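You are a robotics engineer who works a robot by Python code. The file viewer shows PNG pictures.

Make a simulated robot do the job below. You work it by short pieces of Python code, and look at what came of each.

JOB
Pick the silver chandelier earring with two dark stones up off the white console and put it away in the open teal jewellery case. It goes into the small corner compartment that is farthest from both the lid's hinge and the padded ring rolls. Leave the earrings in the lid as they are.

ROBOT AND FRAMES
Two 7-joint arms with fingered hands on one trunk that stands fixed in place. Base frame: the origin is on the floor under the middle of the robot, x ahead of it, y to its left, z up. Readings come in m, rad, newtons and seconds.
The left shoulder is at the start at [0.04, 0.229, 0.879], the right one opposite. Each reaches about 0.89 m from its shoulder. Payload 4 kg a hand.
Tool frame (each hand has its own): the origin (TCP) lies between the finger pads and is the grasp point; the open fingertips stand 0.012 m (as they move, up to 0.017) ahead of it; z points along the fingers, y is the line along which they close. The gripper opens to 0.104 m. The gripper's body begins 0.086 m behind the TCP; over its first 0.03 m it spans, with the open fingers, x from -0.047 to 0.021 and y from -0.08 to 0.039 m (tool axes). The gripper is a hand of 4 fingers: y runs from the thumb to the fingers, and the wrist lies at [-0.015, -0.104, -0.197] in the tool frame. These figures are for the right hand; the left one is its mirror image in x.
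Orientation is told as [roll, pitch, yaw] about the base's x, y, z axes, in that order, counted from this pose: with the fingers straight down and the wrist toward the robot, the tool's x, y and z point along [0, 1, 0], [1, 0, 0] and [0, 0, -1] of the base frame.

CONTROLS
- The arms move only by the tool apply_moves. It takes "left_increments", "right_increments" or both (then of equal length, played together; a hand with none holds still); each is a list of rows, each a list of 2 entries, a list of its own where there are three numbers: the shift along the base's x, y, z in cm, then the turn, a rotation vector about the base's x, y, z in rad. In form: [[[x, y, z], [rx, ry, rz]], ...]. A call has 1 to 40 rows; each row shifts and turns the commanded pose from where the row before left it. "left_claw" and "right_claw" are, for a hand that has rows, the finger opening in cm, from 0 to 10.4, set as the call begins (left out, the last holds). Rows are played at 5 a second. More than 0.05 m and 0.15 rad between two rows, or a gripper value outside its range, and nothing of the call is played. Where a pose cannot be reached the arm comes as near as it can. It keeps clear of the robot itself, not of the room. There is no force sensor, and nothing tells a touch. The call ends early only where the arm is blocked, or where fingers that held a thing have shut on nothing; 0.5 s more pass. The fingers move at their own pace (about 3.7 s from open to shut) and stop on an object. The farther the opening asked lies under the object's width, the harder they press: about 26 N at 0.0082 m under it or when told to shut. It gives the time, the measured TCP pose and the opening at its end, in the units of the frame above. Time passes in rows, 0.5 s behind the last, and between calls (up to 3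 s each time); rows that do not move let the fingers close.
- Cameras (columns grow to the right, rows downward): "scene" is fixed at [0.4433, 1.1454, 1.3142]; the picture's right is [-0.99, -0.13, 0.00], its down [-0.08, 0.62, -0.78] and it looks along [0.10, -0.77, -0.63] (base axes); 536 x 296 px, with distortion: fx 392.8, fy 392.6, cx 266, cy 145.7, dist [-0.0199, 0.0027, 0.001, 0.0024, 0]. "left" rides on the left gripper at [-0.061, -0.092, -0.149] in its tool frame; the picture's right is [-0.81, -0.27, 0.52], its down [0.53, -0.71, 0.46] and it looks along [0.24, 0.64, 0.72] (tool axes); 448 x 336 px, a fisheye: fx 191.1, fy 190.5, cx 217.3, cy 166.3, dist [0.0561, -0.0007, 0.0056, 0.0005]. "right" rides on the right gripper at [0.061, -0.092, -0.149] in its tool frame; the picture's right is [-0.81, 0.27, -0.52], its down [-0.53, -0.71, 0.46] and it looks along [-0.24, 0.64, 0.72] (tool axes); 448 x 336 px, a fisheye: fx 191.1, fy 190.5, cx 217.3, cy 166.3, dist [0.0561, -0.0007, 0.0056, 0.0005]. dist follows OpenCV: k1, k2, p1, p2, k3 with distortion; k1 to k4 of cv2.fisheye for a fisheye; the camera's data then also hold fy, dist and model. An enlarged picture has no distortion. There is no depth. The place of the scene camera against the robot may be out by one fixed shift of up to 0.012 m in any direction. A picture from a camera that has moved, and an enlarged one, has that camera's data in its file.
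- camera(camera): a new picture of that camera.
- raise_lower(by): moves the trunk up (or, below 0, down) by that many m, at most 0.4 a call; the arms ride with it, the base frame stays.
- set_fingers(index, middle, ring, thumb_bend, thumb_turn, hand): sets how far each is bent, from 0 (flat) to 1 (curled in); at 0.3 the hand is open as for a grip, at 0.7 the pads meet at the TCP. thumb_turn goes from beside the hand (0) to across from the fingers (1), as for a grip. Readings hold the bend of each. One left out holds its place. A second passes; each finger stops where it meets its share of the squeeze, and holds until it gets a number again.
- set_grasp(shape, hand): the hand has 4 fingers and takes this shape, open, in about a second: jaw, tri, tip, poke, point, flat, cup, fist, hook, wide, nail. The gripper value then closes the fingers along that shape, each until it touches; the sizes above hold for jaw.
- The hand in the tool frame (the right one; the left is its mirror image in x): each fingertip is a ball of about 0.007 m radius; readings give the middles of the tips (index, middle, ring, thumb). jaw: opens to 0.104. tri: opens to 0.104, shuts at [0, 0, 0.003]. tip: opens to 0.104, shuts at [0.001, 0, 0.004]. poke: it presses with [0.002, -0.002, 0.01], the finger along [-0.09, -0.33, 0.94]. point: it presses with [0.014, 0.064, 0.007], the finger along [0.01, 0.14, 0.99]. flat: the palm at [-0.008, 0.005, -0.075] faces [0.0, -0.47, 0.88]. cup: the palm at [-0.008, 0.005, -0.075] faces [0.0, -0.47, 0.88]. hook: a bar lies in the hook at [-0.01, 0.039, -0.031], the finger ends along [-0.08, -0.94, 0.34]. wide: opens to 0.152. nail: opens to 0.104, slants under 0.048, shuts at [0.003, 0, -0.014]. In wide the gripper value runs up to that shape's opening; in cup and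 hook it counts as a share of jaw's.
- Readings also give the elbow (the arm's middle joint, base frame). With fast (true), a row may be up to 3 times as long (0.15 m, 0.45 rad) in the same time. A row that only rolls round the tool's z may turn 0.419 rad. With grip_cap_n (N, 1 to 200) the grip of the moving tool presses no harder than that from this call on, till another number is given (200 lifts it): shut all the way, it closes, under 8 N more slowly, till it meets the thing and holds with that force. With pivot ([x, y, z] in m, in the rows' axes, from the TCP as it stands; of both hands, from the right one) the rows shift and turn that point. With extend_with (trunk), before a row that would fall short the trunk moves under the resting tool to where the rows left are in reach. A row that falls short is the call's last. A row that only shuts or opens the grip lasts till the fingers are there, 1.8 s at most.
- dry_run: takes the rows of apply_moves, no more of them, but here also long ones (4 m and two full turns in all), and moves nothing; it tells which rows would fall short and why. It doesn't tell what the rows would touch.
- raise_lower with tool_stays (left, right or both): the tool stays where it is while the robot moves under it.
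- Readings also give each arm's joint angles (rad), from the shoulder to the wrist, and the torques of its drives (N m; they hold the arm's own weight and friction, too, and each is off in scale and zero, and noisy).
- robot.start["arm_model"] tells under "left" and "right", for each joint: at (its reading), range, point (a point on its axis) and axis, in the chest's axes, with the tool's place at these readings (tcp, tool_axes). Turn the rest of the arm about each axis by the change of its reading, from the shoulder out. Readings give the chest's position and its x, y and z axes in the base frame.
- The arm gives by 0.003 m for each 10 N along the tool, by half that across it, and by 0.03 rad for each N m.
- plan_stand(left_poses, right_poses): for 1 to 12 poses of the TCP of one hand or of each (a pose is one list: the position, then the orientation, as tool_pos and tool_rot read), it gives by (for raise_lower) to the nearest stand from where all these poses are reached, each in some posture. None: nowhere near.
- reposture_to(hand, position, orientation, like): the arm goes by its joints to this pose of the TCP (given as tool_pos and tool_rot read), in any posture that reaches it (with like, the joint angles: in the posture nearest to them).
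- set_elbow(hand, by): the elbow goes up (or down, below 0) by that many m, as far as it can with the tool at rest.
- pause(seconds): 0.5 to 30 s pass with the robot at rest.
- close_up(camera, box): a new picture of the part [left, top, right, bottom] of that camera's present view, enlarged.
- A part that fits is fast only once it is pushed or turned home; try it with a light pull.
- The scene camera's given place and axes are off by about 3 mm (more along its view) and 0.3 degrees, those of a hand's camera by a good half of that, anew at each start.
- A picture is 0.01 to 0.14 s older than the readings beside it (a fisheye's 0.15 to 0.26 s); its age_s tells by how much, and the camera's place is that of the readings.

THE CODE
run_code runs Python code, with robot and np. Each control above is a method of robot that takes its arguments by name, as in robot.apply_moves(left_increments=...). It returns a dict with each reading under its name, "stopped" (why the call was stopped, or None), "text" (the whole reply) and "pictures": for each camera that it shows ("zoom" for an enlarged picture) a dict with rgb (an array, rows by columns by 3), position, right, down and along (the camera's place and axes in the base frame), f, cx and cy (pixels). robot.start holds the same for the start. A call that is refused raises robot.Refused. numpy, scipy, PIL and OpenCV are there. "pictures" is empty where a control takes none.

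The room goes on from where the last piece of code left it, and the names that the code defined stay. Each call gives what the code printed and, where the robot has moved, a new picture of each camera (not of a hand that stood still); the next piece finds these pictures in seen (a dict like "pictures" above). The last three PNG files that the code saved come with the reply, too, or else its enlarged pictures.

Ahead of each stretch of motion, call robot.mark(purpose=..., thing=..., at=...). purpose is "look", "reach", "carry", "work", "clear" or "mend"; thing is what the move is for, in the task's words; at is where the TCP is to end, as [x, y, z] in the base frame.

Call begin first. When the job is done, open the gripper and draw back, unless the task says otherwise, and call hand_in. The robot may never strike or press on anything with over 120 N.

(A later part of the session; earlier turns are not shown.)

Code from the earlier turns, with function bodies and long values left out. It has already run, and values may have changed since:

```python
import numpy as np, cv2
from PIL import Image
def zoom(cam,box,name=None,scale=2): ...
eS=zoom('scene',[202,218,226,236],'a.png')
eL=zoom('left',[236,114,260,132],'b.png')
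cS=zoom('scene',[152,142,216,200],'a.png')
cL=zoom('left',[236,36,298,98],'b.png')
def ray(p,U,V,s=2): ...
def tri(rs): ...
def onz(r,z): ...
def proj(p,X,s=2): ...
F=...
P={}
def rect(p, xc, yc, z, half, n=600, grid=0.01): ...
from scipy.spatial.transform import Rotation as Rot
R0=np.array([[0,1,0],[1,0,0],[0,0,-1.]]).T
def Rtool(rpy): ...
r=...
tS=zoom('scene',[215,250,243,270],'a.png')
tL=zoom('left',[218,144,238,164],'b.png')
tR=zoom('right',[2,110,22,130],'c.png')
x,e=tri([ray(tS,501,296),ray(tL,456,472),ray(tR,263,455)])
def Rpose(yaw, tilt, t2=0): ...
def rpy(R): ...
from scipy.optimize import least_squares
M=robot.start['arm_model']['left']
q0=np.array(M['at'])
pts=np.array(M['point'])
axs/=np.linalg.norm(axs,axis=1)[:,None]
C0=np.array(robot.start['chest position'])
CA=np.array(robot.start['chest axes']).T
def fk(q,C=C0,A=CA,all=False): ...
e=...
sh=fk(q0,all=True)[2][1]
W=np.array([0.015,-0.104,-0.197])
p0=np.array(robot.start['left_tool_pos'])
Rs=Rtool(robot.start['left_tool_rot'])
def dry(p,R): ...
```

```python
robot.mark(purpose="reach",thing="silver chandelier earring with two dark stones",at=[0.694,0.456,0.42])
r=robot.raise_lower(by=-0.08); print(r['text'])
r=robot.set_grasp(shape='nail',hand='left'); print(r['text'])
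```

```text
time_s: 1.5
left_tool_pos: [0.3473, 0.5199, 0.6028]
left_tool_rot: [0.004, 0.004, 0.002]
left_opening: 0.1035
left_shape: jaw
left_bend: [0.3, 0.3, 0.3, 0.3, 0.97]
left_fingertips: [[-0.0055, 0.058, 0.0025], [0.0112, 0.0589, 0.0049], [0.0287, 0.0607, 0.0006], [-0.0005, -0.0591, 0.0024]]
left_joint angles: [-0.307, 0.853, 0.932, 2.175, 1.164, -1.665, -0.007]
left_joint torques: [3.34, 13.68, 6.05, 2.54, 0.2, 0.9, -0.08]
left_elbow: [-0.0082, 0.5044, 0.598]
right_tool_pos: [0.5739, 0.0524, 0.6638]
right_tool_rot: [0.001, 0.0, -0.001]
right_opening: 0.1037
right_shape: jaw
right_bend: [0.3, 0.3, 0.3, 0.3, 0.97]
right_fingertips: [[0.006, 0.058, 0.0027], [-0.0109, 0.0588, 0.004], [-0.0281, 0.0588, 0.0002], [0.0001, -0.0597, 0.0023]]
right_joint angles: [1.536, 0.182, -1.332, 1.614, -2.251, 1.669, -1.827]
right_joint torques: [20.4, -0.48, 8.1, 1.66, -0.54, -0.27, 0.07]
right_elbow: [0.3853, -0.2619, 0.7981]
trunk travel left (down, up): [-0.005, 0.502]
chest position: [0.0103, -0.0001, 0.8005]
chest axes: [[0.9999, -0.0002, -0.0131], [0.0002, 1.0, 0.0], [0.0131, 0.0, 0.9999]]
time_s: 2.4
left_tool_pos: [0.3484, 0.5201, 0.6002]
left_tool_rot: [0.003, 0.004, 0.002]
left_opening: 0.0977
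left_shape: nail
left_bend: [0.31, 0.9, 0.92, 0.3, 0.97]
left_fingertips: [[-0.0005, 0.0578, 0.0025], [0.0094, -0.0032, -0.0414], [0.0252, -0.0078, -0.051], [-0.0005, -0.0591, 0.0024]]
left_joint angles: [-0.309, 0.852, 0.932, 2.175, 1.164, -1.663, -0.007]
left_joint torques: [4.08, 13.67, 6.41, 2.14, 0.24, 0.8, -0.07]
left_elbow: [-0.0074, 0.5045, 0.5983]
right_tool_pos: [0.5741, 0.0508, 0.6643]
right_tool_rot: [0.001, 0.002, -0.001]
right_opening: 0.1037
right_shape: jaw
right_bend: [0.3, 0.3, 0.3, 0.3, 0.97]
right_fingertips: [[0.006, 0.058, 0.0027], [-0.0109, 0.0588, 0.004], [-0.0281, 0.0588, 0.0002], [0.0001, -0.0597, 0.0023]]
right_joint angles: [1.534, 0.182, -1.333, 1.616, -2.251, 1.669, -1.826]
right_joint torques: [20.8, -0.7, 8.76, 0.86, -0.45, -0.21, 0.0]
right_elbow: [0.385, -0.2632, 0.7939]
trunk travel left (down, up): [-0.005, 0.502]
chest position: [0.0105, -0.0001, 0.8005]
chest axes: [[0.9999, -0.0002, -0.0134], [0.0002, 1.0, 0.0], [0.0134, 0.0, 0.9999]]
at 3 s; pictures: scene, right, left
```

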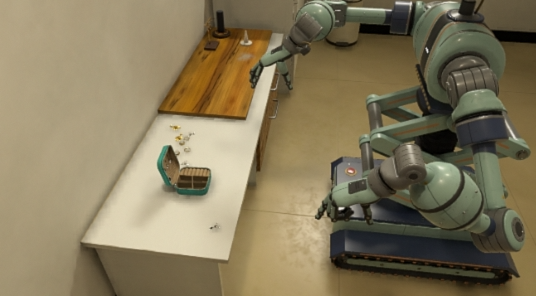

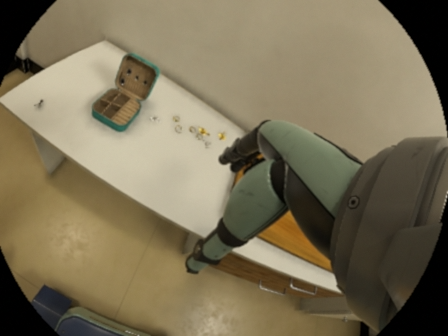

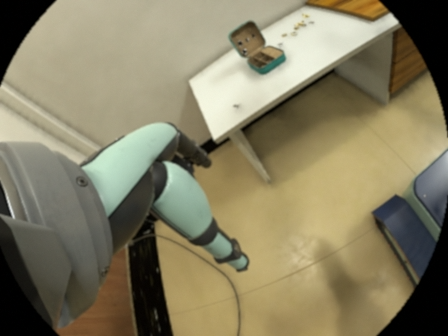

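```python
last=r
p0=np.array(r['left_tool_pos']);Rs=Rtool(r['left_tool_rot'])
sh=sh+np.array([0,0,-0.079])
def ok(p,R):
    t=dry(p,R); w=np.array(p)+R@W
    return ('Y' if t.startswith('every') else 'n')+f'{np.linalg.norm(w-sh):.3f}'
PIN=np.array([-0.003,0,-0.010])
for yaw in (-63,-55,-45,-35):
    print('pick',yaw,[(t,ok(np.array([0.691,0.454,0.428])-Rpose(yaw,t)@PIN,Rpose(yaw,t))) for t in (0,5,10,15,20,25,30)])
for yaw in (-85,-75,-65,-55,-40,0):
    print('place',yaw,[(t,ok(np.array([0.770,0.317,0.448])-Rpose(yaw,t)@PIN,Rpose(yaw,t))) for t in (0,10,20,30,35,40,45,50,60)])
a=zoom('scene',[305,180,385,230],'a.png')
b=zoom('left',[185,140,225,180],'b.png')
c=zoom('left',[218,238,258,278],'c.png')
```

```text
pick -63 [(0, 'n0.725'), (5, 'n0.709'), (10, 'n0.693'), (15, 'n0.678'), (20, 'Y0.664'), (25, 'Y0.650'), (30, 'Y0.638')]
pick -55 [(0, 'n0.711'), (5, 'n0.695'), (10, 'n0.679'), (15, 'Y0.664'), (20, 'Y0.650'), (25, 'Y0.637'), (30, 'Y0.625')]
pick -45 [(0, 'n0.693'), (5, 'n0.678'), (10, 'Y0.663'), (15, 'Y0.649'), (20, 'Y0.635'), (25, 'Y0.623'), (30, 'Y0.611')]
pick -35 [(0, 'n0.676'), (5, 'Y0.662'), (10, 'Y0.648'), (15, 'Y0.635'), (20, 'Y0.623'), (25, 'Y0.611'), (30, 'Y0.601')]
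place -85 [(0, 'n0.782'), (10, 'n0.750'), (20, 'n0.721'), (30, 'n0.694'), (35, 'n0.682'), (40, 'n0.672'), (45, 'Y0.662'), (50, 'Y0.655'), (60, 'Y0.644')]
place -75 [(0, 'n0.764'), (10, 'n0.732'), (20, 'n0.702'), (30, 'n0.675'), (35, 'Y0.663'), (40, 'Y0.653'), (45, 'Y0.643'), (50, 'Y0.635'), (60, 'Y0.625')]
place -65 [(0, 'n0.747'), (10, 'n0.715'), (20, 'n0.686'), (30, 'Y0.659'), (35, 'Y0.648'), (40, 'Y0.637'), (45, 'Y0.628'), (50, 'Y0.621'), (60, 'Y0.611')]
place -55 [(0, 'n0.729'), (10, 'n0.699'), (20, 'n0.671'), (30, 'Y0.646'), (35, 'Y0.636'), (40, 'Y0.626'), (45, 'Y0.618'), (50, 'Y0.612'), (60, 'Y0.603')]
place -40 [(0, 'n0.703'), (10, 'n0.678'), (20, 'Y0.654'), (30, 'Y0.635'), (35, 'Y0.626'), (40, 'Y0.619'), (45, 'Y0.614'), (50, 'Y0.609'), (60, 'Y0.605')]
place 0 [(0, 'Y0.657'), (10, 'Y0.652'), (20, 'Y0.651'), (30, 'Y0.652'), (35, 'Y0.654'), (40, 'Y0.657'), (45, 'Y0.661'), (50, 'Y0.665'), (60, 'n0.675')]
at 13 s; pictures: scene, a.png, b.png, c.png
```

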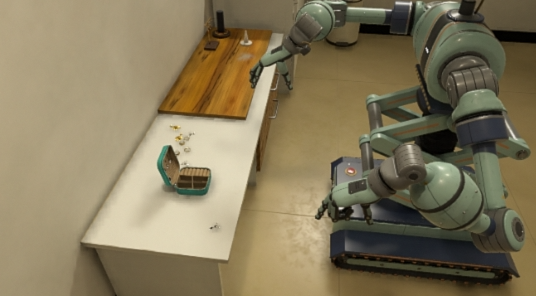

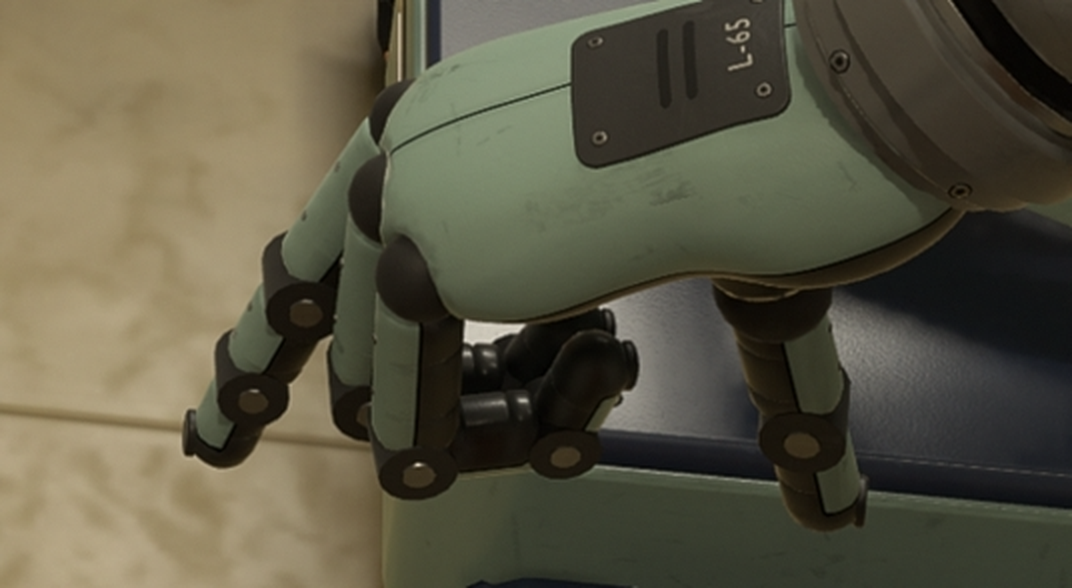

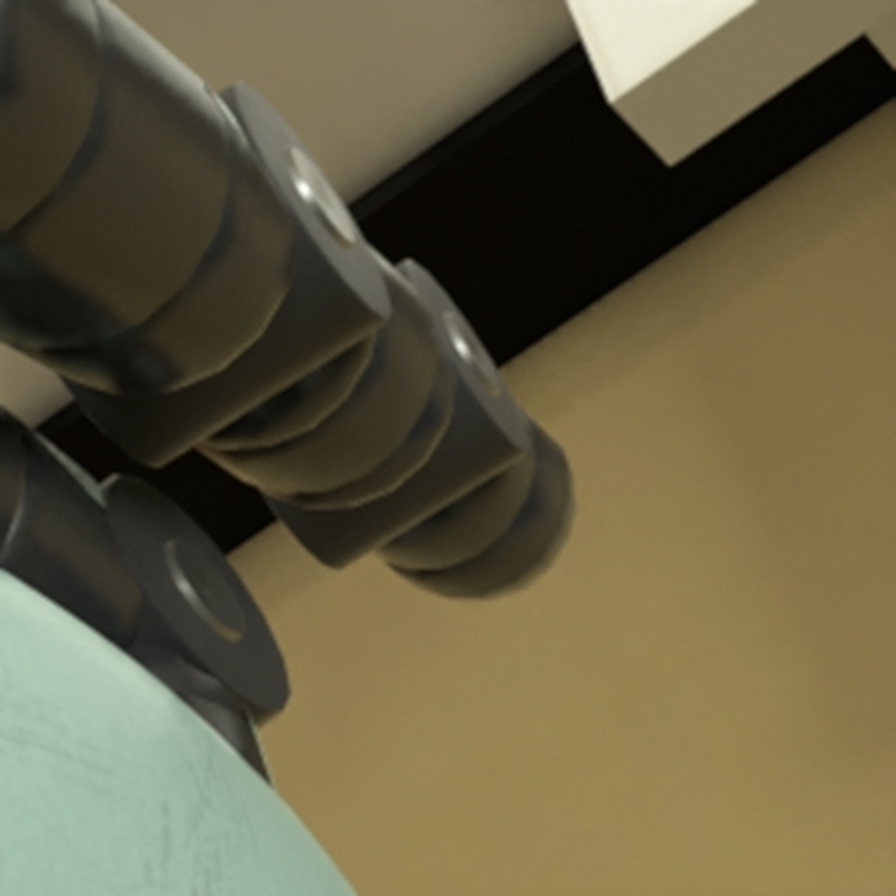

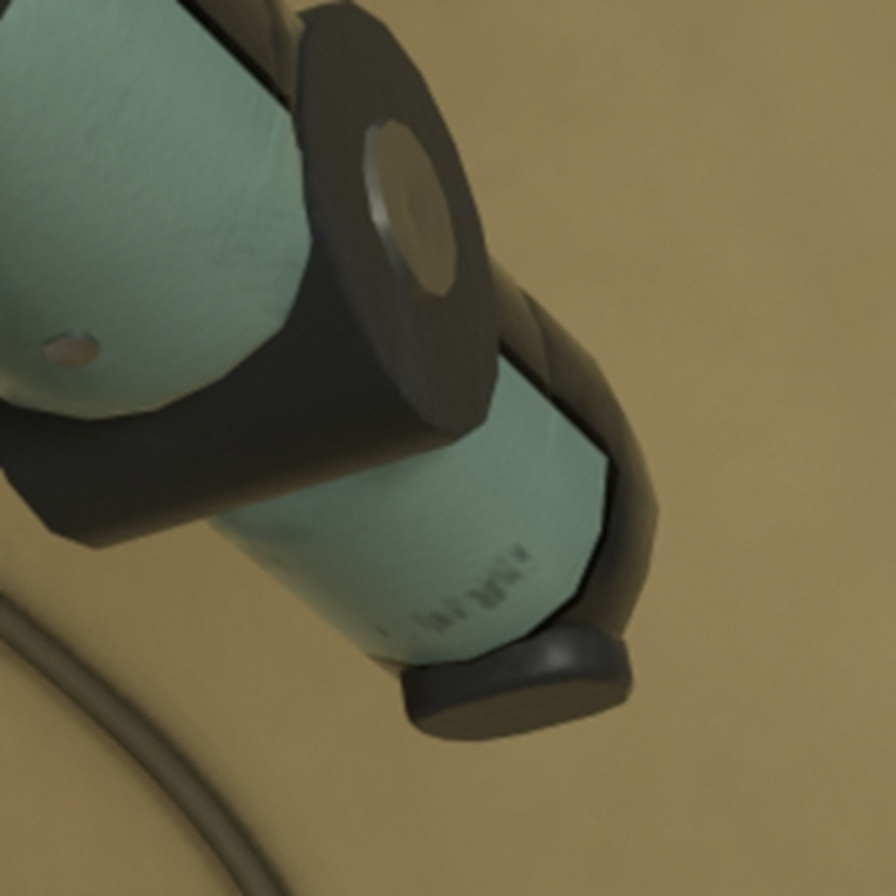

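```python
def cur(r): return np.array(r['left_tool_pos']),Rtool(r['left_tool_rot'])
def ease(n):
    t=np.linspace(0,1,n+1); return t*t*(3-2*t)
def rows_from(ps,Rs_):
    return [[list(map(float,(ps[i+1]-ps[i])*100)),list(map(float,Rot.from_matrix(Rs_[i+1]@Rs_[i].T).as_rotvec()))] for i in range(len(ps)-1)]
def path(pa,Ra,pb,Rb,n,ctrl=None):
    rv=Rot.from_matrix(Rb@Ra.T).as_rotvec(); s=ease(n)
    if ctrl is None: ps=[pa+(pb-pa)*k for k in s]
    else:
        c1,c2=ctrl; ps=[(1-k)**3*pa+3*(1-k)**2*k*c1+3*(1-k)*k*k*c2+k**3*pb for k in s]
    return rows_from(ps,[Rot.from_rotvec(rv*k).as_matrix()@Ra for k in s])
def show(r):
    print('stopped',r['stopped'])
    for k in ('time_s','left_tool_pos','left_tool_rot','left_opening','left_bend','left_fingertips','left_joint angles','left_joint torques','left_elbow','chest position'): print(k,r[k])
Rg=Rpose(-58,22)
pb=np.array([0.691,0.454,0.468])-Rg@PIN
pa,Ra=cur(last)
rows=path(pa,Ra,pb,Rg,15,ctrl=(pa+np.array([0.12,-0.02,-0.01]),pb+np.array([-0.07,0.015,0.07])))
print(pb,rpy(Rg)); print(max(np.linalg.norm(x[0]) for x in rows),max(np.linalg.norm(x[1]) for x in rows))
d=robot.dry_run(left_increments=rows); print(d['text'])
if d['text'].startswith('every'):
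    last=robot.apply_moves(left_increments=rows,left_claw=2.2); show(last)
```

```text
[0.6965 0.4575 0.4599] [ 0.384   0.     -1.0123]
4.130781192864115 0.10767322631936388
every row is in reach
left fingertips at the last pose, as now bent (base frame): [[0.726, 0.408, 0.46], [0.685, 0.456, 0.509], [0.693, 0.465, 0.522], [0.664, 0.509, 0.46]]
stopped None
time_s 18.9
left_tool_pos [0.6957, 0.4576, 0.4616]
left_tool_rot [0.379, -0.002, -1.015]
left_opening 0.0222
left_bend [0.72, 0.93, 0.95, 0.5, 1.0]
left_fingertips [[-0.0016, 0.0191, -0.0131], [0.0087, -0.0039, -0.0469], [0.0247, -0.0067, -0.0554], [-0.0012, -0.0197, -0.0149]]
left_joint angles [0.89, 0.654, -0.344, 0.84, 1.216, -1.154, -1.442]
left_joint torques [19.0, 7.71, 5.47, 5.63, 0.71, 0.47, 0.0]
left_elbow [0.2746, 0.4305, 0.6488]
chest position [0.0113, 0.0, 0.8006]
at 19 s; pictures: scene, left
```

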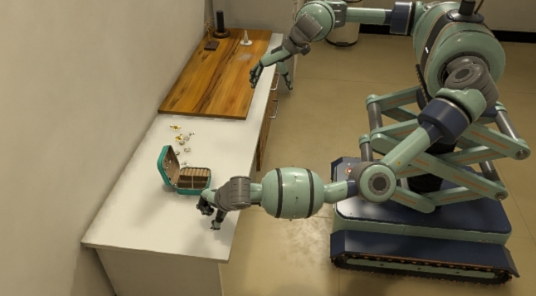

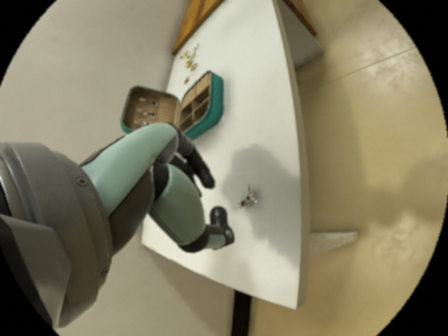

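```python
r1=last
hL=zoom('left',[192,160,268,236],'a.png')
hS=zoom('scene',[190,198,236,234],'b.png')
hR=zoom('right',[22,78,58,114],'c.png')
for p in (hL,hS,hR): print({k:(v if k!='rgb' else v.shape) for k,v in p.items()})
p,R=cur(r1)
for i in (0,3):
    X=p+R@np.array(r1['left_fingertips'][i]); print(X,proj(hL,X),proj(hS,X),proj(hR,X))
for k in ('stone_big','stone_small'): print(k,proj(hL,P[k]),proj(hS,P[k]),proj(hR,P[k]))
```

```text
{'position': array([0.5499, 0.4753, 0.579 ]), 'right': array([-0.6211, -0.0646, -0.781 ]), 'down': array([ 0.1861,  0.9559, -0.227 ]), 'along': array([ 0.7613, -0.2863, -0.5817]), 'f': 1063.3, 'cx': 147.7, 'cy': 35.4, 'age_s': 0.185, 'rgb': (448, 448, 3)}
{'position': array([0.4433, 1.1454, 1.3142]), 'right': array([-0.9911, -0.1333,  0.    ]), 'down': array([-0.0839,  0.6238, -0.7771]), 'along': array([ 0.1036, -0.7701, -0.6294]), 'f': 3188.0, 'cx': 699.1, 'cy': -425.2, 'age_s': 0.082, 'rgb': (294, 536, 3)}
{'position': array([0.4823, 0.1132, 0.8127]), 'right': array([ 0.2741, -0.8112,  0.5165]), 'down': array([-0.7146, -0.5312, -0.4551]), 'along': array([ 0.6436, -0.2443, -0.7254]), 'f': 859.9, 'cx': 1363.3, 'cy': 683.8, 'age_s': 0.236, 'rgb': (448, 448, 3)}
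[0.7004 0.4381 0.4732] [199.7584 258.1979] [468.9104 254.8779] [605.2656 394.7048]
[0.6797 0.4709 0.475 ] [308.4505 647.6792] [540.3232 408.2444] [246.9922 296.7508]
stone_big [610.4366 495.8061] [515.8498 496.034 ] [551.1802 550.5988]
stone_small [671.0471 435.7698] [574.7065 471.6447] [519.609 578.257]
at 19 s; pictures: a.png, b.png, c.png
```

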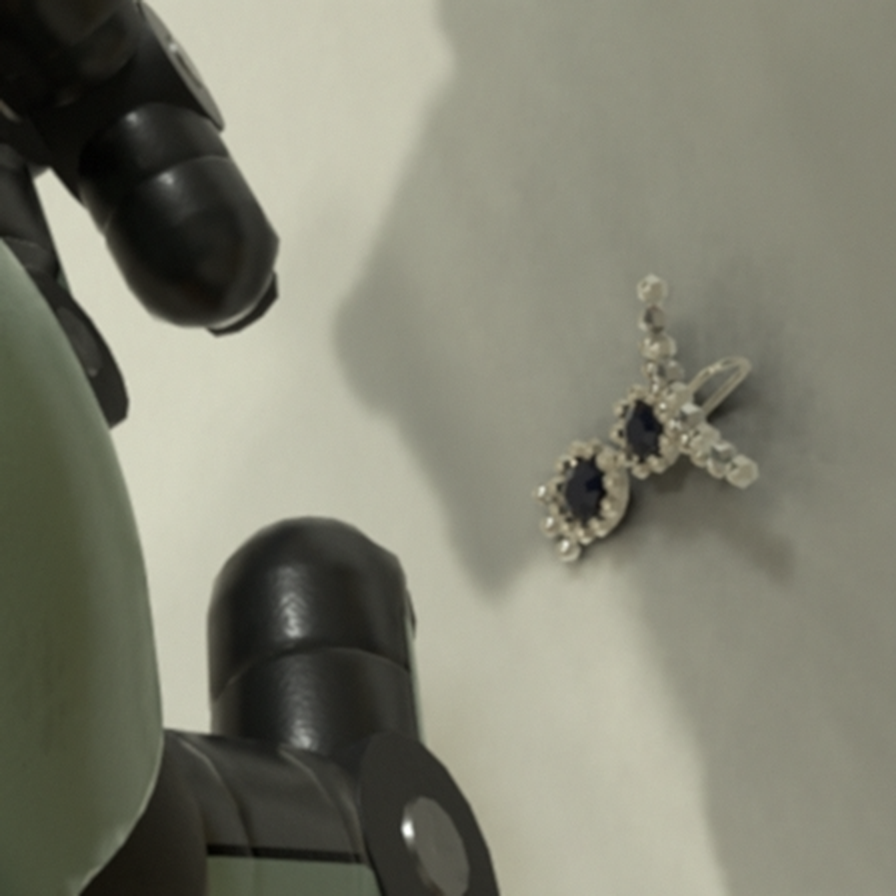

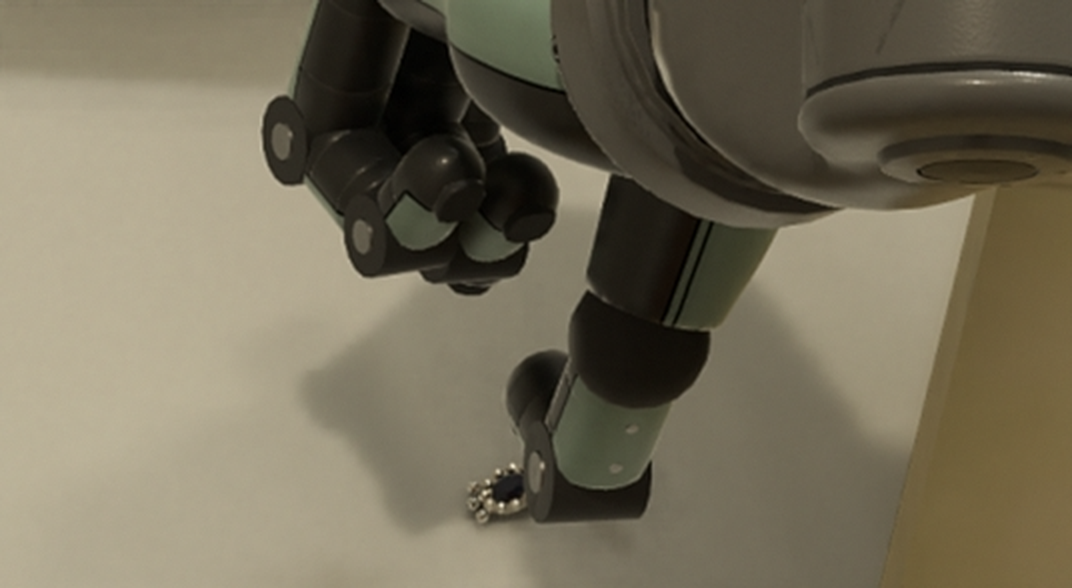

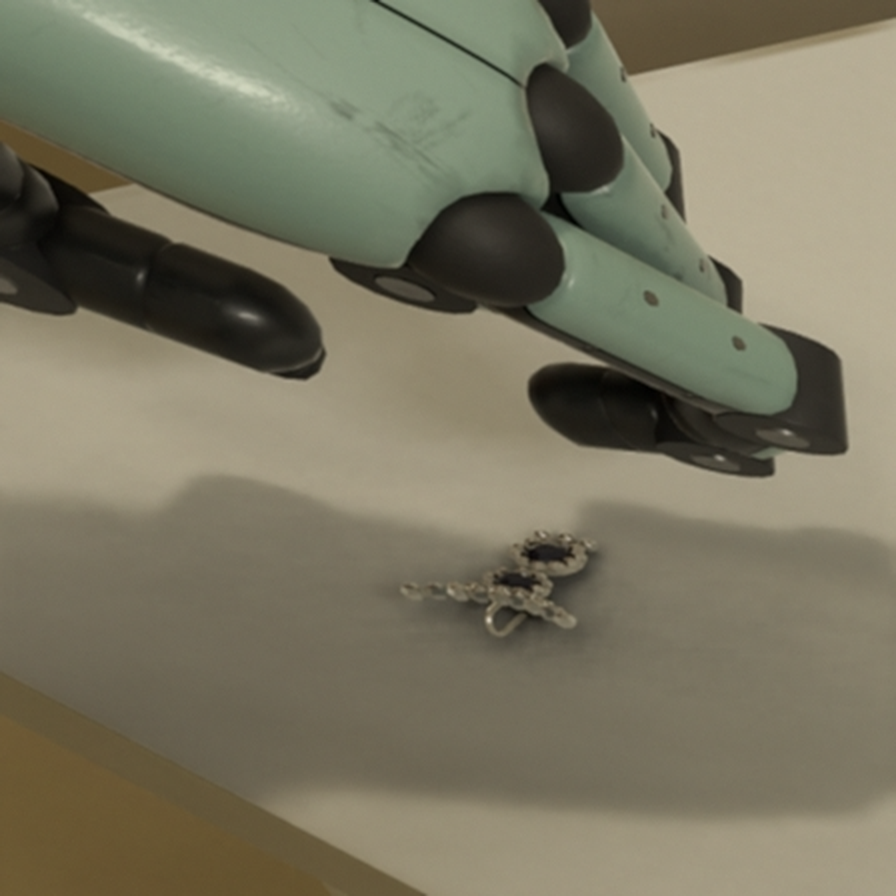

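```python
def virt(p,X,half=0.035,n=800):
    o=np.array(p['position']); a=np.array(X)-o; D=np.linalg.norm(a); a/=D
    rt=np.cross(a,[0,0,1.]); rt/=np.linalg.norm(rt); dn=np.cross(a,rt)
    f=n/2*D/half; c=(n-1)/2
    u,v=np.meshgrid(np.arange(n),np.arange(n))
    Q=a+rt*((u-c)/f)[...,None]+dn*((v-c)/f)[...,None]
    d=Q@p['along']; uu=p['cx']+p['f']*(Q@p['right'])/d; vv=p['cy']+p['f']*(Q@p['down'])/d
    im=cv2.remap(p['rgb'],uu.astype('f4'),vv.astype('f4'),cv2.INTER_CUBIC)
    return dict(rgb=im,position=o,right=rt,down=dn,along=a,f=f,cx=c,cy=c)
def gam(im,g=0.6): return (255*(im/255.)**g).astype('u1')
def draw(v,balls=(),pts=(),g=0.6,rad=0.007):
    im=gam(v['rgb'],g).copy()
    for X in balls:
        u=proj(v,X,1); rr=v['f']*rad/np.linalg.norm(X-v['position']); cv2.circle(im,(int(u[0]*16),int(u[1]*16)),int(rr*16),(255,0,0),1,cv2.LINE_AA,4)
    for X in pts:
        u=proj(v,X,1); cv2.drawMarker(im,(int(round(u[0])),int(round(u[1]))),(0,255,0),cv2.MARKER_CROSS,12,1)
    return im
def tips(r):
    p,R=cur(r); return [p+R@np.array(r['left_fingertips'][i]) for i in (0,3)]
Xc=np.array([0.689,0.453,0.455])
vL,vS,vR=[virt(q,Xc,0.04) for q in (hL,hS,hR)]
for v,nm in zip((vL,vS,vR),'abc'): Image.fromarray(draw(v,tips(r1),[P['stone_big'],P['stone_small']])).save(nm+'.png')
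```

```text
at 19 s; pictures: a.png, b.png, c.png
```

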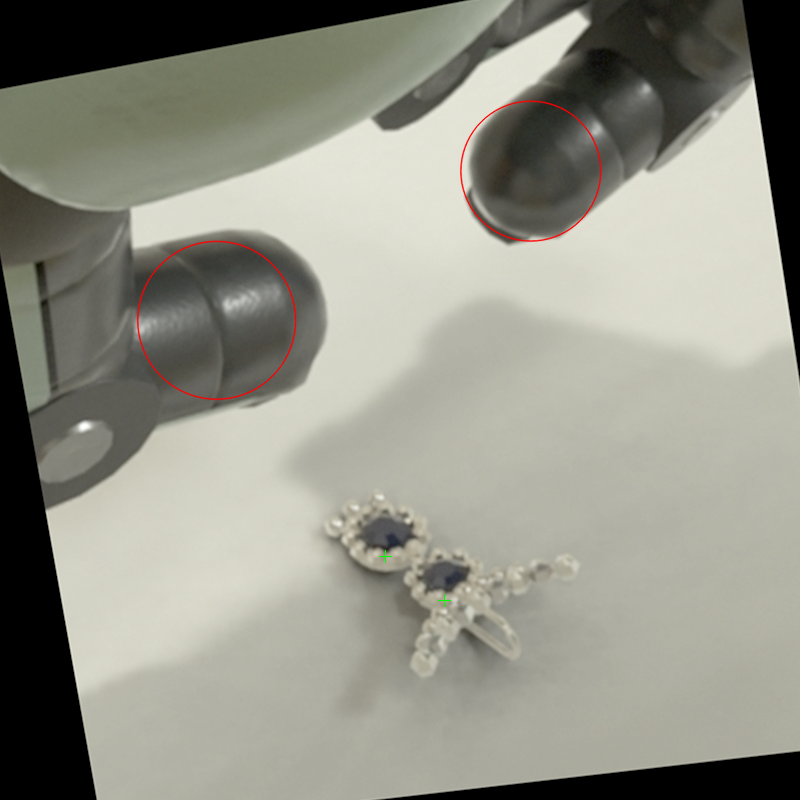

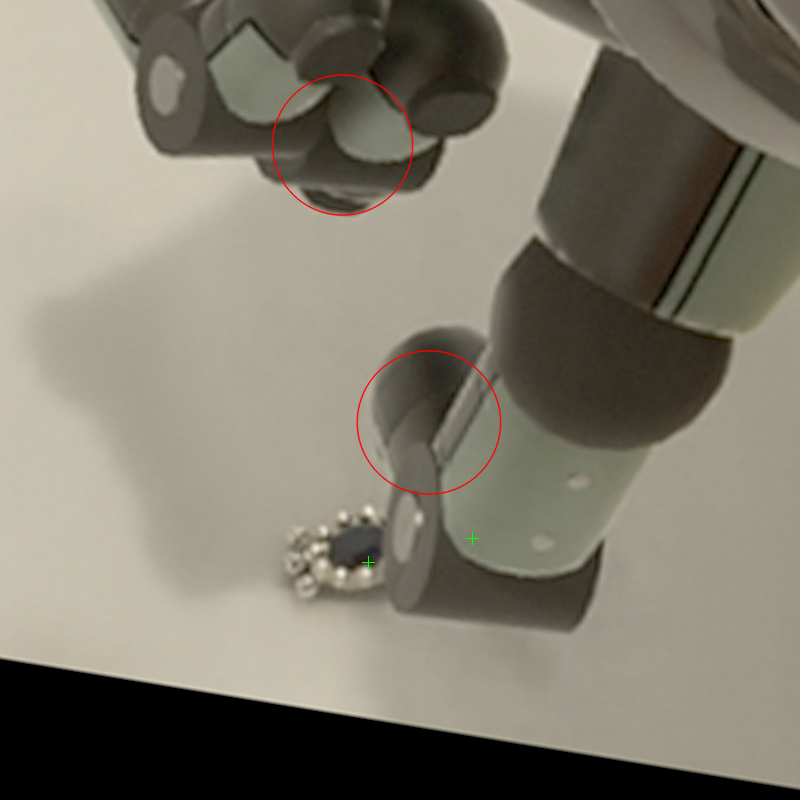

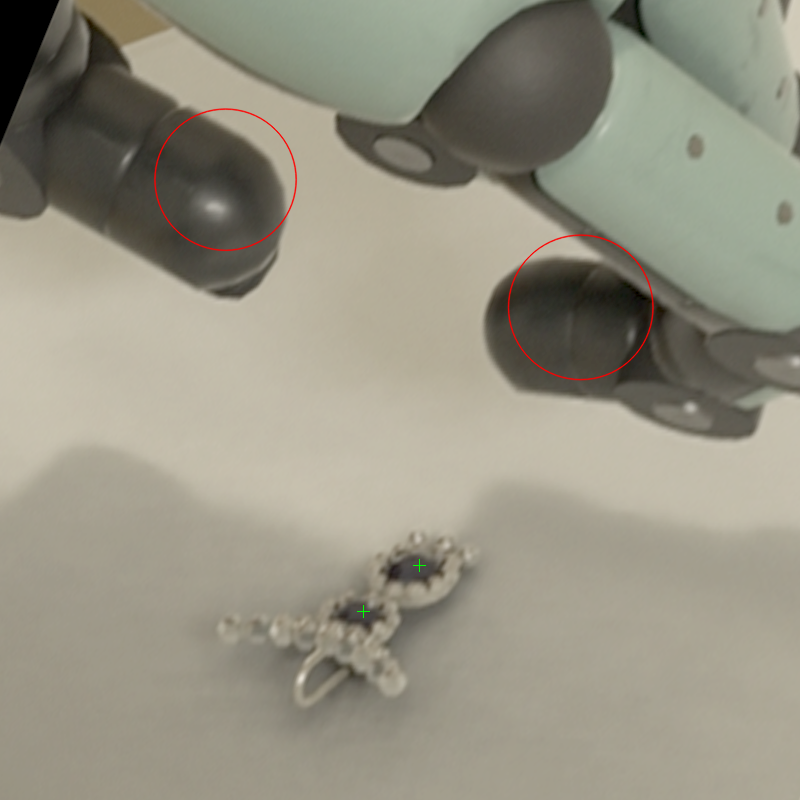

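```python
# observations: name -> list of (view-id, pic, U, V, scale)
OBS={}
def add(k,vid,p,U,V,s): OBS.setdefault(k,[]).append((vid,p,U,V,s))
for k,v in F.items():
    for (p,U,V) in v:
        vid='S' if p is eS or p is cS else ('L0' if p is eL or p is cL else 'R0')
        add(k,vid,p,U,V,2)
add('corner','S',tS,501,296,2);add('corner','L0',tL,456,472,2);add('corner','R0',tR,263,455,2);add('corner','L1',b,612,103,2)
for k,(U,V) in {'stone_big':(387,534),'stone_small':(446,577),'armL(+y)':(423,664),'armR(-y)':(566,567),'hook':(516,655),'bead_mid':(352,508),'thumb1':(246,311),'index1':(535,168)}.items(): add(k,'L2',vL,U,V,1)
for k,(U,V) in {'stone_big':(414,570),'stone_small':(360,612),'armL(+y)':(230,628),'armR(-y)':(393,683),'hook':(301,701),'bead_mid':(446,544),'thumb1':(214,211),'index1':(553,325)}.items(): add(k,'R1',vR,U,V,1)
add('thumb1','S',vS,443,398,1)
def bundle(ref='L2',verbose=True):
    vids=sorted({o[0] for v in OBS.values() for o in v}); ks=[k for k in OBS if len(OBS[k])>1]
    X0=np.array([tri([ray(*o[1:]) for o in OBS[k]])[0] for k in ks])
    RS={k:[(vids.index(o[0]),*ray(*o[1:])) for o in OBS[k]] for k in ks}
    def res(x,det=False):
        c=x[:6*len(vids)].reshape(-1,6); X=x[6*len(vids):].reshape(-1,3); out=[];D={}
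        Rm=[Rot.from_rotvec(ci[3:]).as_matrix() for ci in c]
        for k,Xk in zip(ks,X):
            for (i,o,d) in RS[k]:
                dd=Rm[i]@d; w=Xk-o-c[i,:3]; e=w-dd*(w@dd); out+=list(e/0.0003); D.setdefault(k,[]).append((vids[i],round(float(np.linalg.norm(e)*1000),1)))
        for v,ci in zip(vids,c):
            sp,sr=(0.007,0.005) if v=='S' else (0.002,0.004)
            if v==ref: sp,sr=0.0003,0.002
            out+=list(ci[:3]/sp)+list(ci[3:]/sr)
        return D if det else np.array(out)
    s=least_squares(res,np.r_[np.zeros(6*len(vids)),X0.ravel()],loss='soft_l1',f_scale=2,x_scale=0.001)
    c=s.x[:6*len(vids)].reshape(-1,6); X=s.x[6*len(vids):].reshape(-1,3); D=res(s.x,True)
    if verbose:
        for v,ci in zip(vids,c): print(v,ci)
        for k,Xk in zip(ks,X): print(k,Xk,D[k])
    return dict(zip(ks,X)),dict(zip(vids,c))
B,CC=bundle()
p,R=cur(r1)
print('tips read',tips(r1)); print('tool frame',R.T@(B['index1']-p),R.T@(B['thumb1']-p))
# closer look at the fingers
fL=zoom('left',[196,200,240,252]); fL2=zoom('left',[178,148,222,192]); fR=zoom('right',[8,70,66,128])
Image.fromarray(gam(virt(fL,B['thumb1']+np.array([-0.004,0.006,0]),0.02)['rgb'],0.5)).save('a.png')
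Image.fromarray(gam(virt(fL2,B['index1']+np.array([0.004,-0.006,0.002]),0.02)['rgb'],0.5)).save('b.png')
vfR=virt(fR,Xc+np.array([0,0,0.02]),0.06,1000)
Image.fromarray(gam(vfR['rgb'],0.5)).save('c.png')
```

```text
L0 [-0.0002 -0.0014  0.0025 -0.0014 -0.0014 -0.0004]
L1 [ 0.0009 -0.0007  0.0008 -0.0006 -0.0025 -0.0014]
L2 [-0.0001  0.     -0.0001  0.0003  0.0008  0.0003]
R0 [ 0.0009  0.001   0.0002  0.0007 -0.0033 -0.0037]
R1 [ 0.0015 -0.0005  0.0008  0.0006 -0.0015 -0.0027]
S [ 0.0003 -0.0047 -0.0063  0.0006 -0.0019  0.0013]
stone_big [0.6946 0.4537 0.4302] [('S', 0.2), ('L0', 0.4), ('R0', 0.1), ('L2', 0.2), ('R1', 0.1)]
stone_small [0.685  0.4489 0.4326] [('S', 0.2), ('L0', 0.1), ('R0', 0.0), ('L2', 0.3), ('R1', 0.3)]
armR(-y) [0.6817 0.4364 0.4352] [('S', 0.2), ('L0', 0.1), ('R0', 0.2), ('L2', 0.2), ('R1', 0.1)]
armL(+y) [0.6725 0.4533 0.4334] [('S', 0.3), ('L0', 0.5), ('R0', 0.3), ('L2', 0.0), ('R1', 0.1)]
bead_mid [0.7005 0.4567 0.4285] [('S', 0.1), ('R0', 0.1), ('L2', 0.2), ('R1', 0.0)]
hook [0.6748 0.4431 0.4302] [('S', 0.4), ('L0', 0.7), ('R0', 0.2), ('L2', 0.1), ('R1', 0.1)]
cross [0.7905 0.3045 0.4524] [('S', 0.1), ('L0', 0.2), ('R0', 0.2)]
div_front [0.7464 0.2991 0.4526] [('S', 0.5), ('L0', 0.2), ('R0', 0.5)]
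div_hinge [0.8361 0.3101 0.4521] [('S', 0.2), ('L0', 0.3), ('R0', 0.2)]
div_left [0.782  0.3315 0.4527] [('S', 0.3), ('L0', 0.6), ('R0', 0.3)]
div_roll [0.7988 0.2762 0.4522] [('S', 0.1), ('L0', 0.2), ('R0', 0.1)]
roll_front [0.7473 0.2705 0.4529] [('S', 0.1), ('L0', 0.4), ('R0', 0.3)]
roll_hinge [0.8397 0.277  0.4524] [('S', 0.1), ('L0', 0.2), ('R0', 0.1)]
corner [0.6274 0.5493 0.4267] [('S', 0.2), ('L0', 0.2), ('R0', 0.0), ('L1', 0.0)]
thumb1 [0.6805 0.4683 0.4745] [('L2', 0.1), ('R1', 0.2), ('S', 0.1)]
index1 [0.7005 0.4376 0.4731] [('L2', 0.0), ('R1', 0.0)]
tips read [array([0.7004, 0.4381, 0.4732]), array([0.6797, 0.4709, 0.475 ])]
tool frame [-0.0018  0.0195 -0.013 ] [-0.002  -0.0171 -0.0147]
at 19 s; pictures: a.png, b.png, c.png
```

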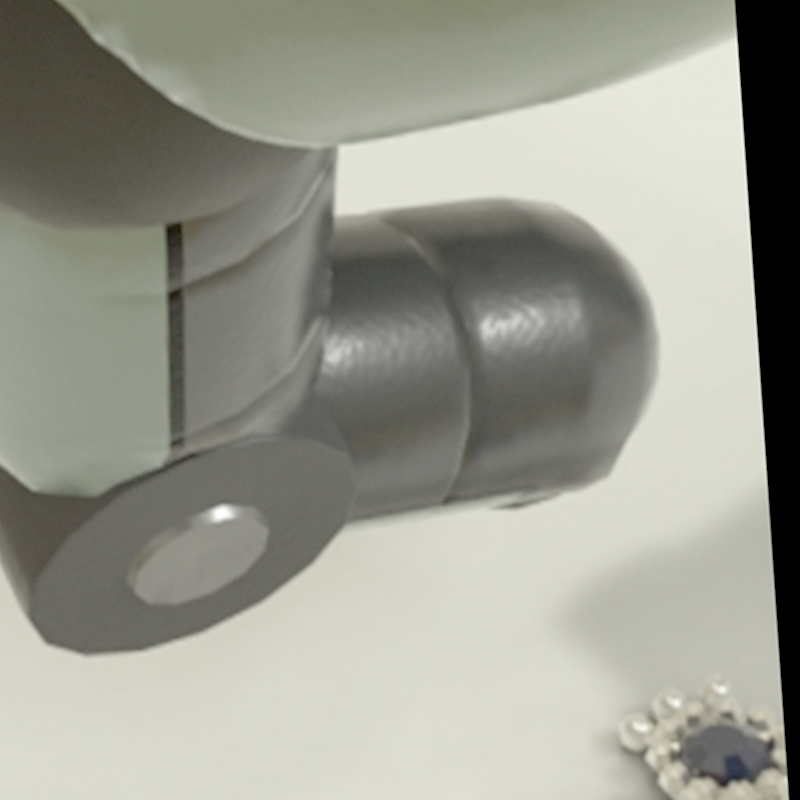

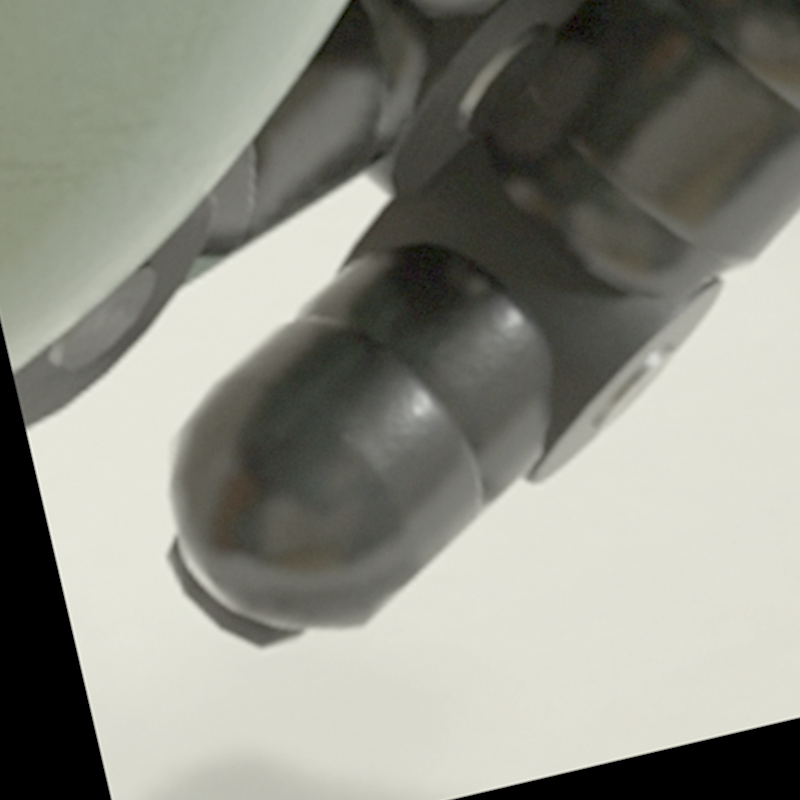

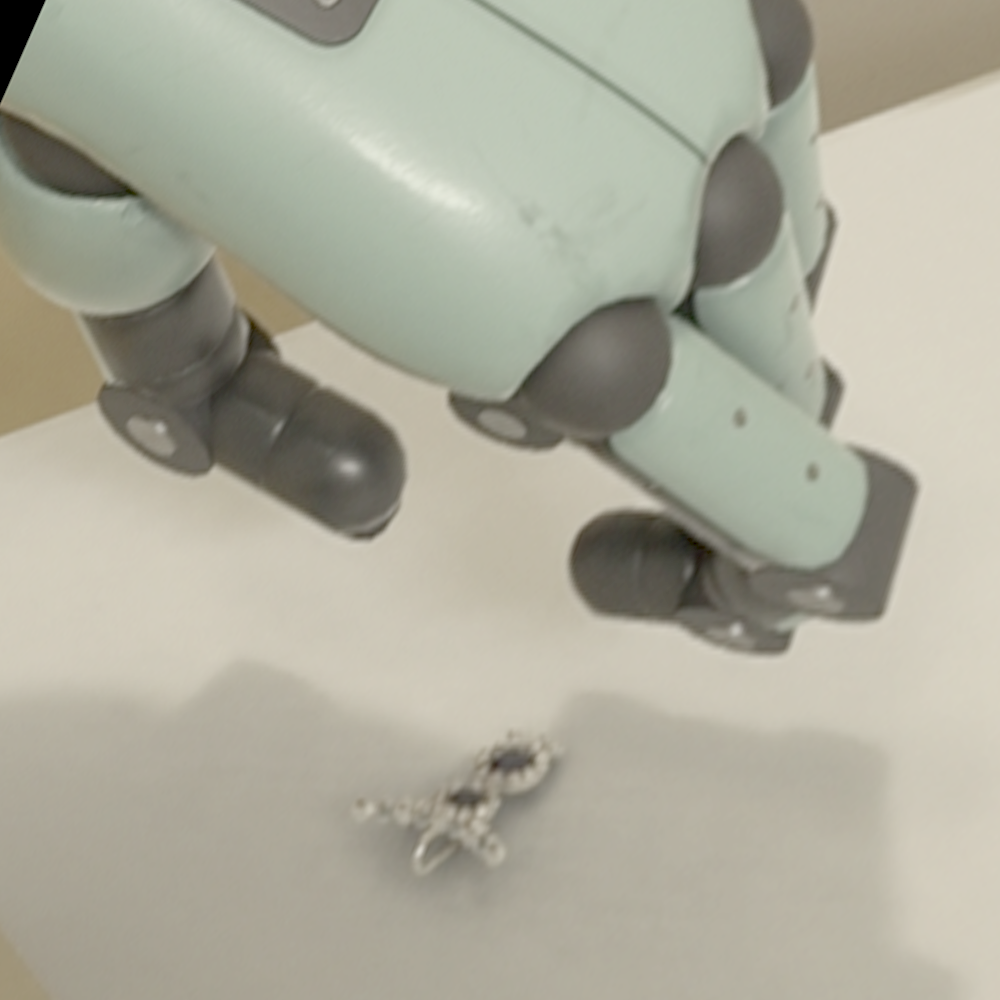

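```python
vt=virt(fL,B['thumb1']+np.array([-0.004,0.006,0]),0.02); vi=virt(fL2,B['index1']+np.array([0.004,-0.006,0.002]),0.02)
def cray(vid,p,U,V,s=1):
    o,d=ray(p,U,V,s); c=CC[vid]; return o+c[:3],Rot.from_rotvec(c[3:]).as_matrix()@d
def ccam(vid,p):
    c=CC[vid];Rm=Rot.from_rotvec(c[3:]).as_matrix(); q=dict(p); q['position']=p['position']+c[:3]
    for k in ('right','down','along'): q[k]=Rm@p[k]
    return q
p,R=cur(r1)
for nm,rs in {'thumbIP':[cray('L2',vt,199,554),cray('R1',vfR,150,435)],'indexDIP':[cray('L2',vi,633,388),cray('R1',vfR,735,631)]}.items():
    X,e=tri(rs); print(nm,X,np.linalg.norm(e[0]),'tool',R.T@(X-p))
    globals()[nm]=X
def onplane(r,X0,n):
    o,d=r; return o+d*((X0-o)@n)/(d@n)
for U,V in [(90,652),(45,638),(160,645),(250,610),(330,550),(352,485),(290,437),(180,460),(80,520),(33,600)]:
    X=onplane(cray('L2',vt,U,V),thumbIP+R[:,0]*0.0005,R[:,0]); print((U,V),X,np.linalg.norm(X-thumbIP).round(4))
print('nail thumb'); 
for U,V in [(365,538),(382,527),(395,510)]:
    X=onplane(cray('R1',vfR,U,V),B['thumb1'],R[:,0]); print(X,R.T@(X-B['thumb1']))
print('nail index')
for U,V in [(170,555),(208,607),(262,643)]:
    X=onplane(cray('L2',vi,U,V),B['index1'],R[:,0]); print(X,R.T@(X-B['index1']))
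```

```text
thumbIP [0.6614 0.4836 0.4774] 0.1210757980593328 tool [-0.0084 -0.0402 -0.0205]
indexDIP [0.7041 0.4197 0.4739] 0.30525524334347137 tool [-0.0074  0.0367 -0.0161]
(90, 652) [0.6615 0.4891 0.4712] 0.0082
(45, 638) [0.6588 0.4907 0.4747] 0.008
(160, 645) [0.6646 0.486  0.4687] 0.0096
(250, 610) [0.6674 0.4818 0.4684] 0.0111
(330, 550) [0.6685 0.4778 0.4713] 0.011
(352, 485) [0.6664 0.4767 0.4774] 0.0086
(290, 437) [0.6613 0.4794 0.4846] 0.0084
(180, 460) [0.6575 0.484  0.4866] 0.01
(80, 520) [0.6556 0.4883 0.4848] 0.0104
(33, 600) [0.6568 0.4908 0.479 ] 0.0087
nail thumb
[0.6852 0.4735 0.4575] [-0.     -0.0019  0.0183]
[0.6855 0.4696 0.462 ] [-0.      0.0015  0.0134]
[0.6852 0.4658 0.4677] [-0.      0.0046  0.0073]
nail index
[0.6948 0.4457 0.4746] [-0.     -0.0099 -0.0016]
[0.6999 0.4428 0.4673] [-0.     -0.0047  0.0062]
[0.7059 0.4387 0.46  ] [0.     0.0019 0.0141]
at 19 s; pictures: none, as the robot has not moved
```

```python
MID=np.array([-0.0022,0.0007,-0.014])
Rg=Rpose(-61,20,-1.5)
G=np.array([0.6881,0.4505,0.4354])
pb=G+np.array([0,0,0.005])-Rg@MID
robot.mark(purpose="reach",thing="silver chandelier earring with two dark stones",at=[float(v) for v in G-Rg@MID])
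pa,Ra=cur(last)
rows=path(pa,Ra,pb,Rg,6,ctrl=(pa+(pb-pa)*np.array([.7,.7,.33]),pa+(pb-pa)*np.array([1,1,.67])))
print(pb,rpy(Rg))
d=robot.dry_run(left_increments=rows+[[[0,0,-0.8],[0,0,0]]]); print(d['text'])
if d['text'].startswith('every'):
    last=robot.apply_moves(left_increments=rows); show(last)
    r2=last
    h2L=zoom('left',[184,160,260,236]); h2R=zoom('right',[22,86,58,122]); h2S=zoom('scene',[190,206,236,242])
    Xc2=np.array([0.688,0.4505,0.435])
    v2L,v2R,v2S=virt(ccam('L2',h2L),Xc2,0.03),virt(ccam('R1',h2R),Xc2,0.03),virt(ccam('S',h2S),Xc2,0.03)
    p,R=cur(r2); TT=[np.array([-0.0018,0.0195,-0.013]),np.array([-0.002,-0.0171,-0.0147])]
    print([p+R@t for t in TT])
    EP=['stone_big','stone_small','armL(+y)','armR(-y)','hook','bead_mid']
    for v,nm in zip((v2L,v2R,v2S),'abc'): Image.fromarray(draw(v,[p+R@t for t in TT],[B[k] for k in EP])).save(nm+'.png')
```

```text
[0.6939 0.4541 0.428 ] [ 0.3492 -0.0246 -1.0736]
every row is in reach
left fingertips at the last pose, as now bent (base frame): [[0.696, 0.434, 0.432], [0.683, 0.455, 0.467], [0.693, 0.463, 0.48], [0.677, 0.467, 0.433]]
stopped None
time_s 20.5
left_tool_pos [0.6924, 0.4542, 0.428]
left_tool_rot [0.353, -0.023, -1.078]
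left_opening 0.0222
left_bend [0.72, 0.93, 0.95, 0.5, 1.0]
left_fingertips [[-0.0016, 0.0191, -0.0131], [0.0087, -0.0039, -0.0469], [0.0247, -0.0067, -0.0554], [-0.0012, -0.0197, -0.0149]]
left_joint angles [0.925, 0.604, -0.328, 0.656, 1.271, -1.157, -1.63]
left_joint torques [20.08, 6.82, 3.92, 5.44, 0.75, 0.49, -0.05]
left_elbow [0.2879, 0.4174, 0.6497]
chest position [0.0113, 0.0, 0.8006]
[array([0.696 , 0.4343, 0.44  ]), array([0.678 , 0.4662, 0.4407])]
at 20 s; pictures: scene, left, a.png, b.png, c.png
```

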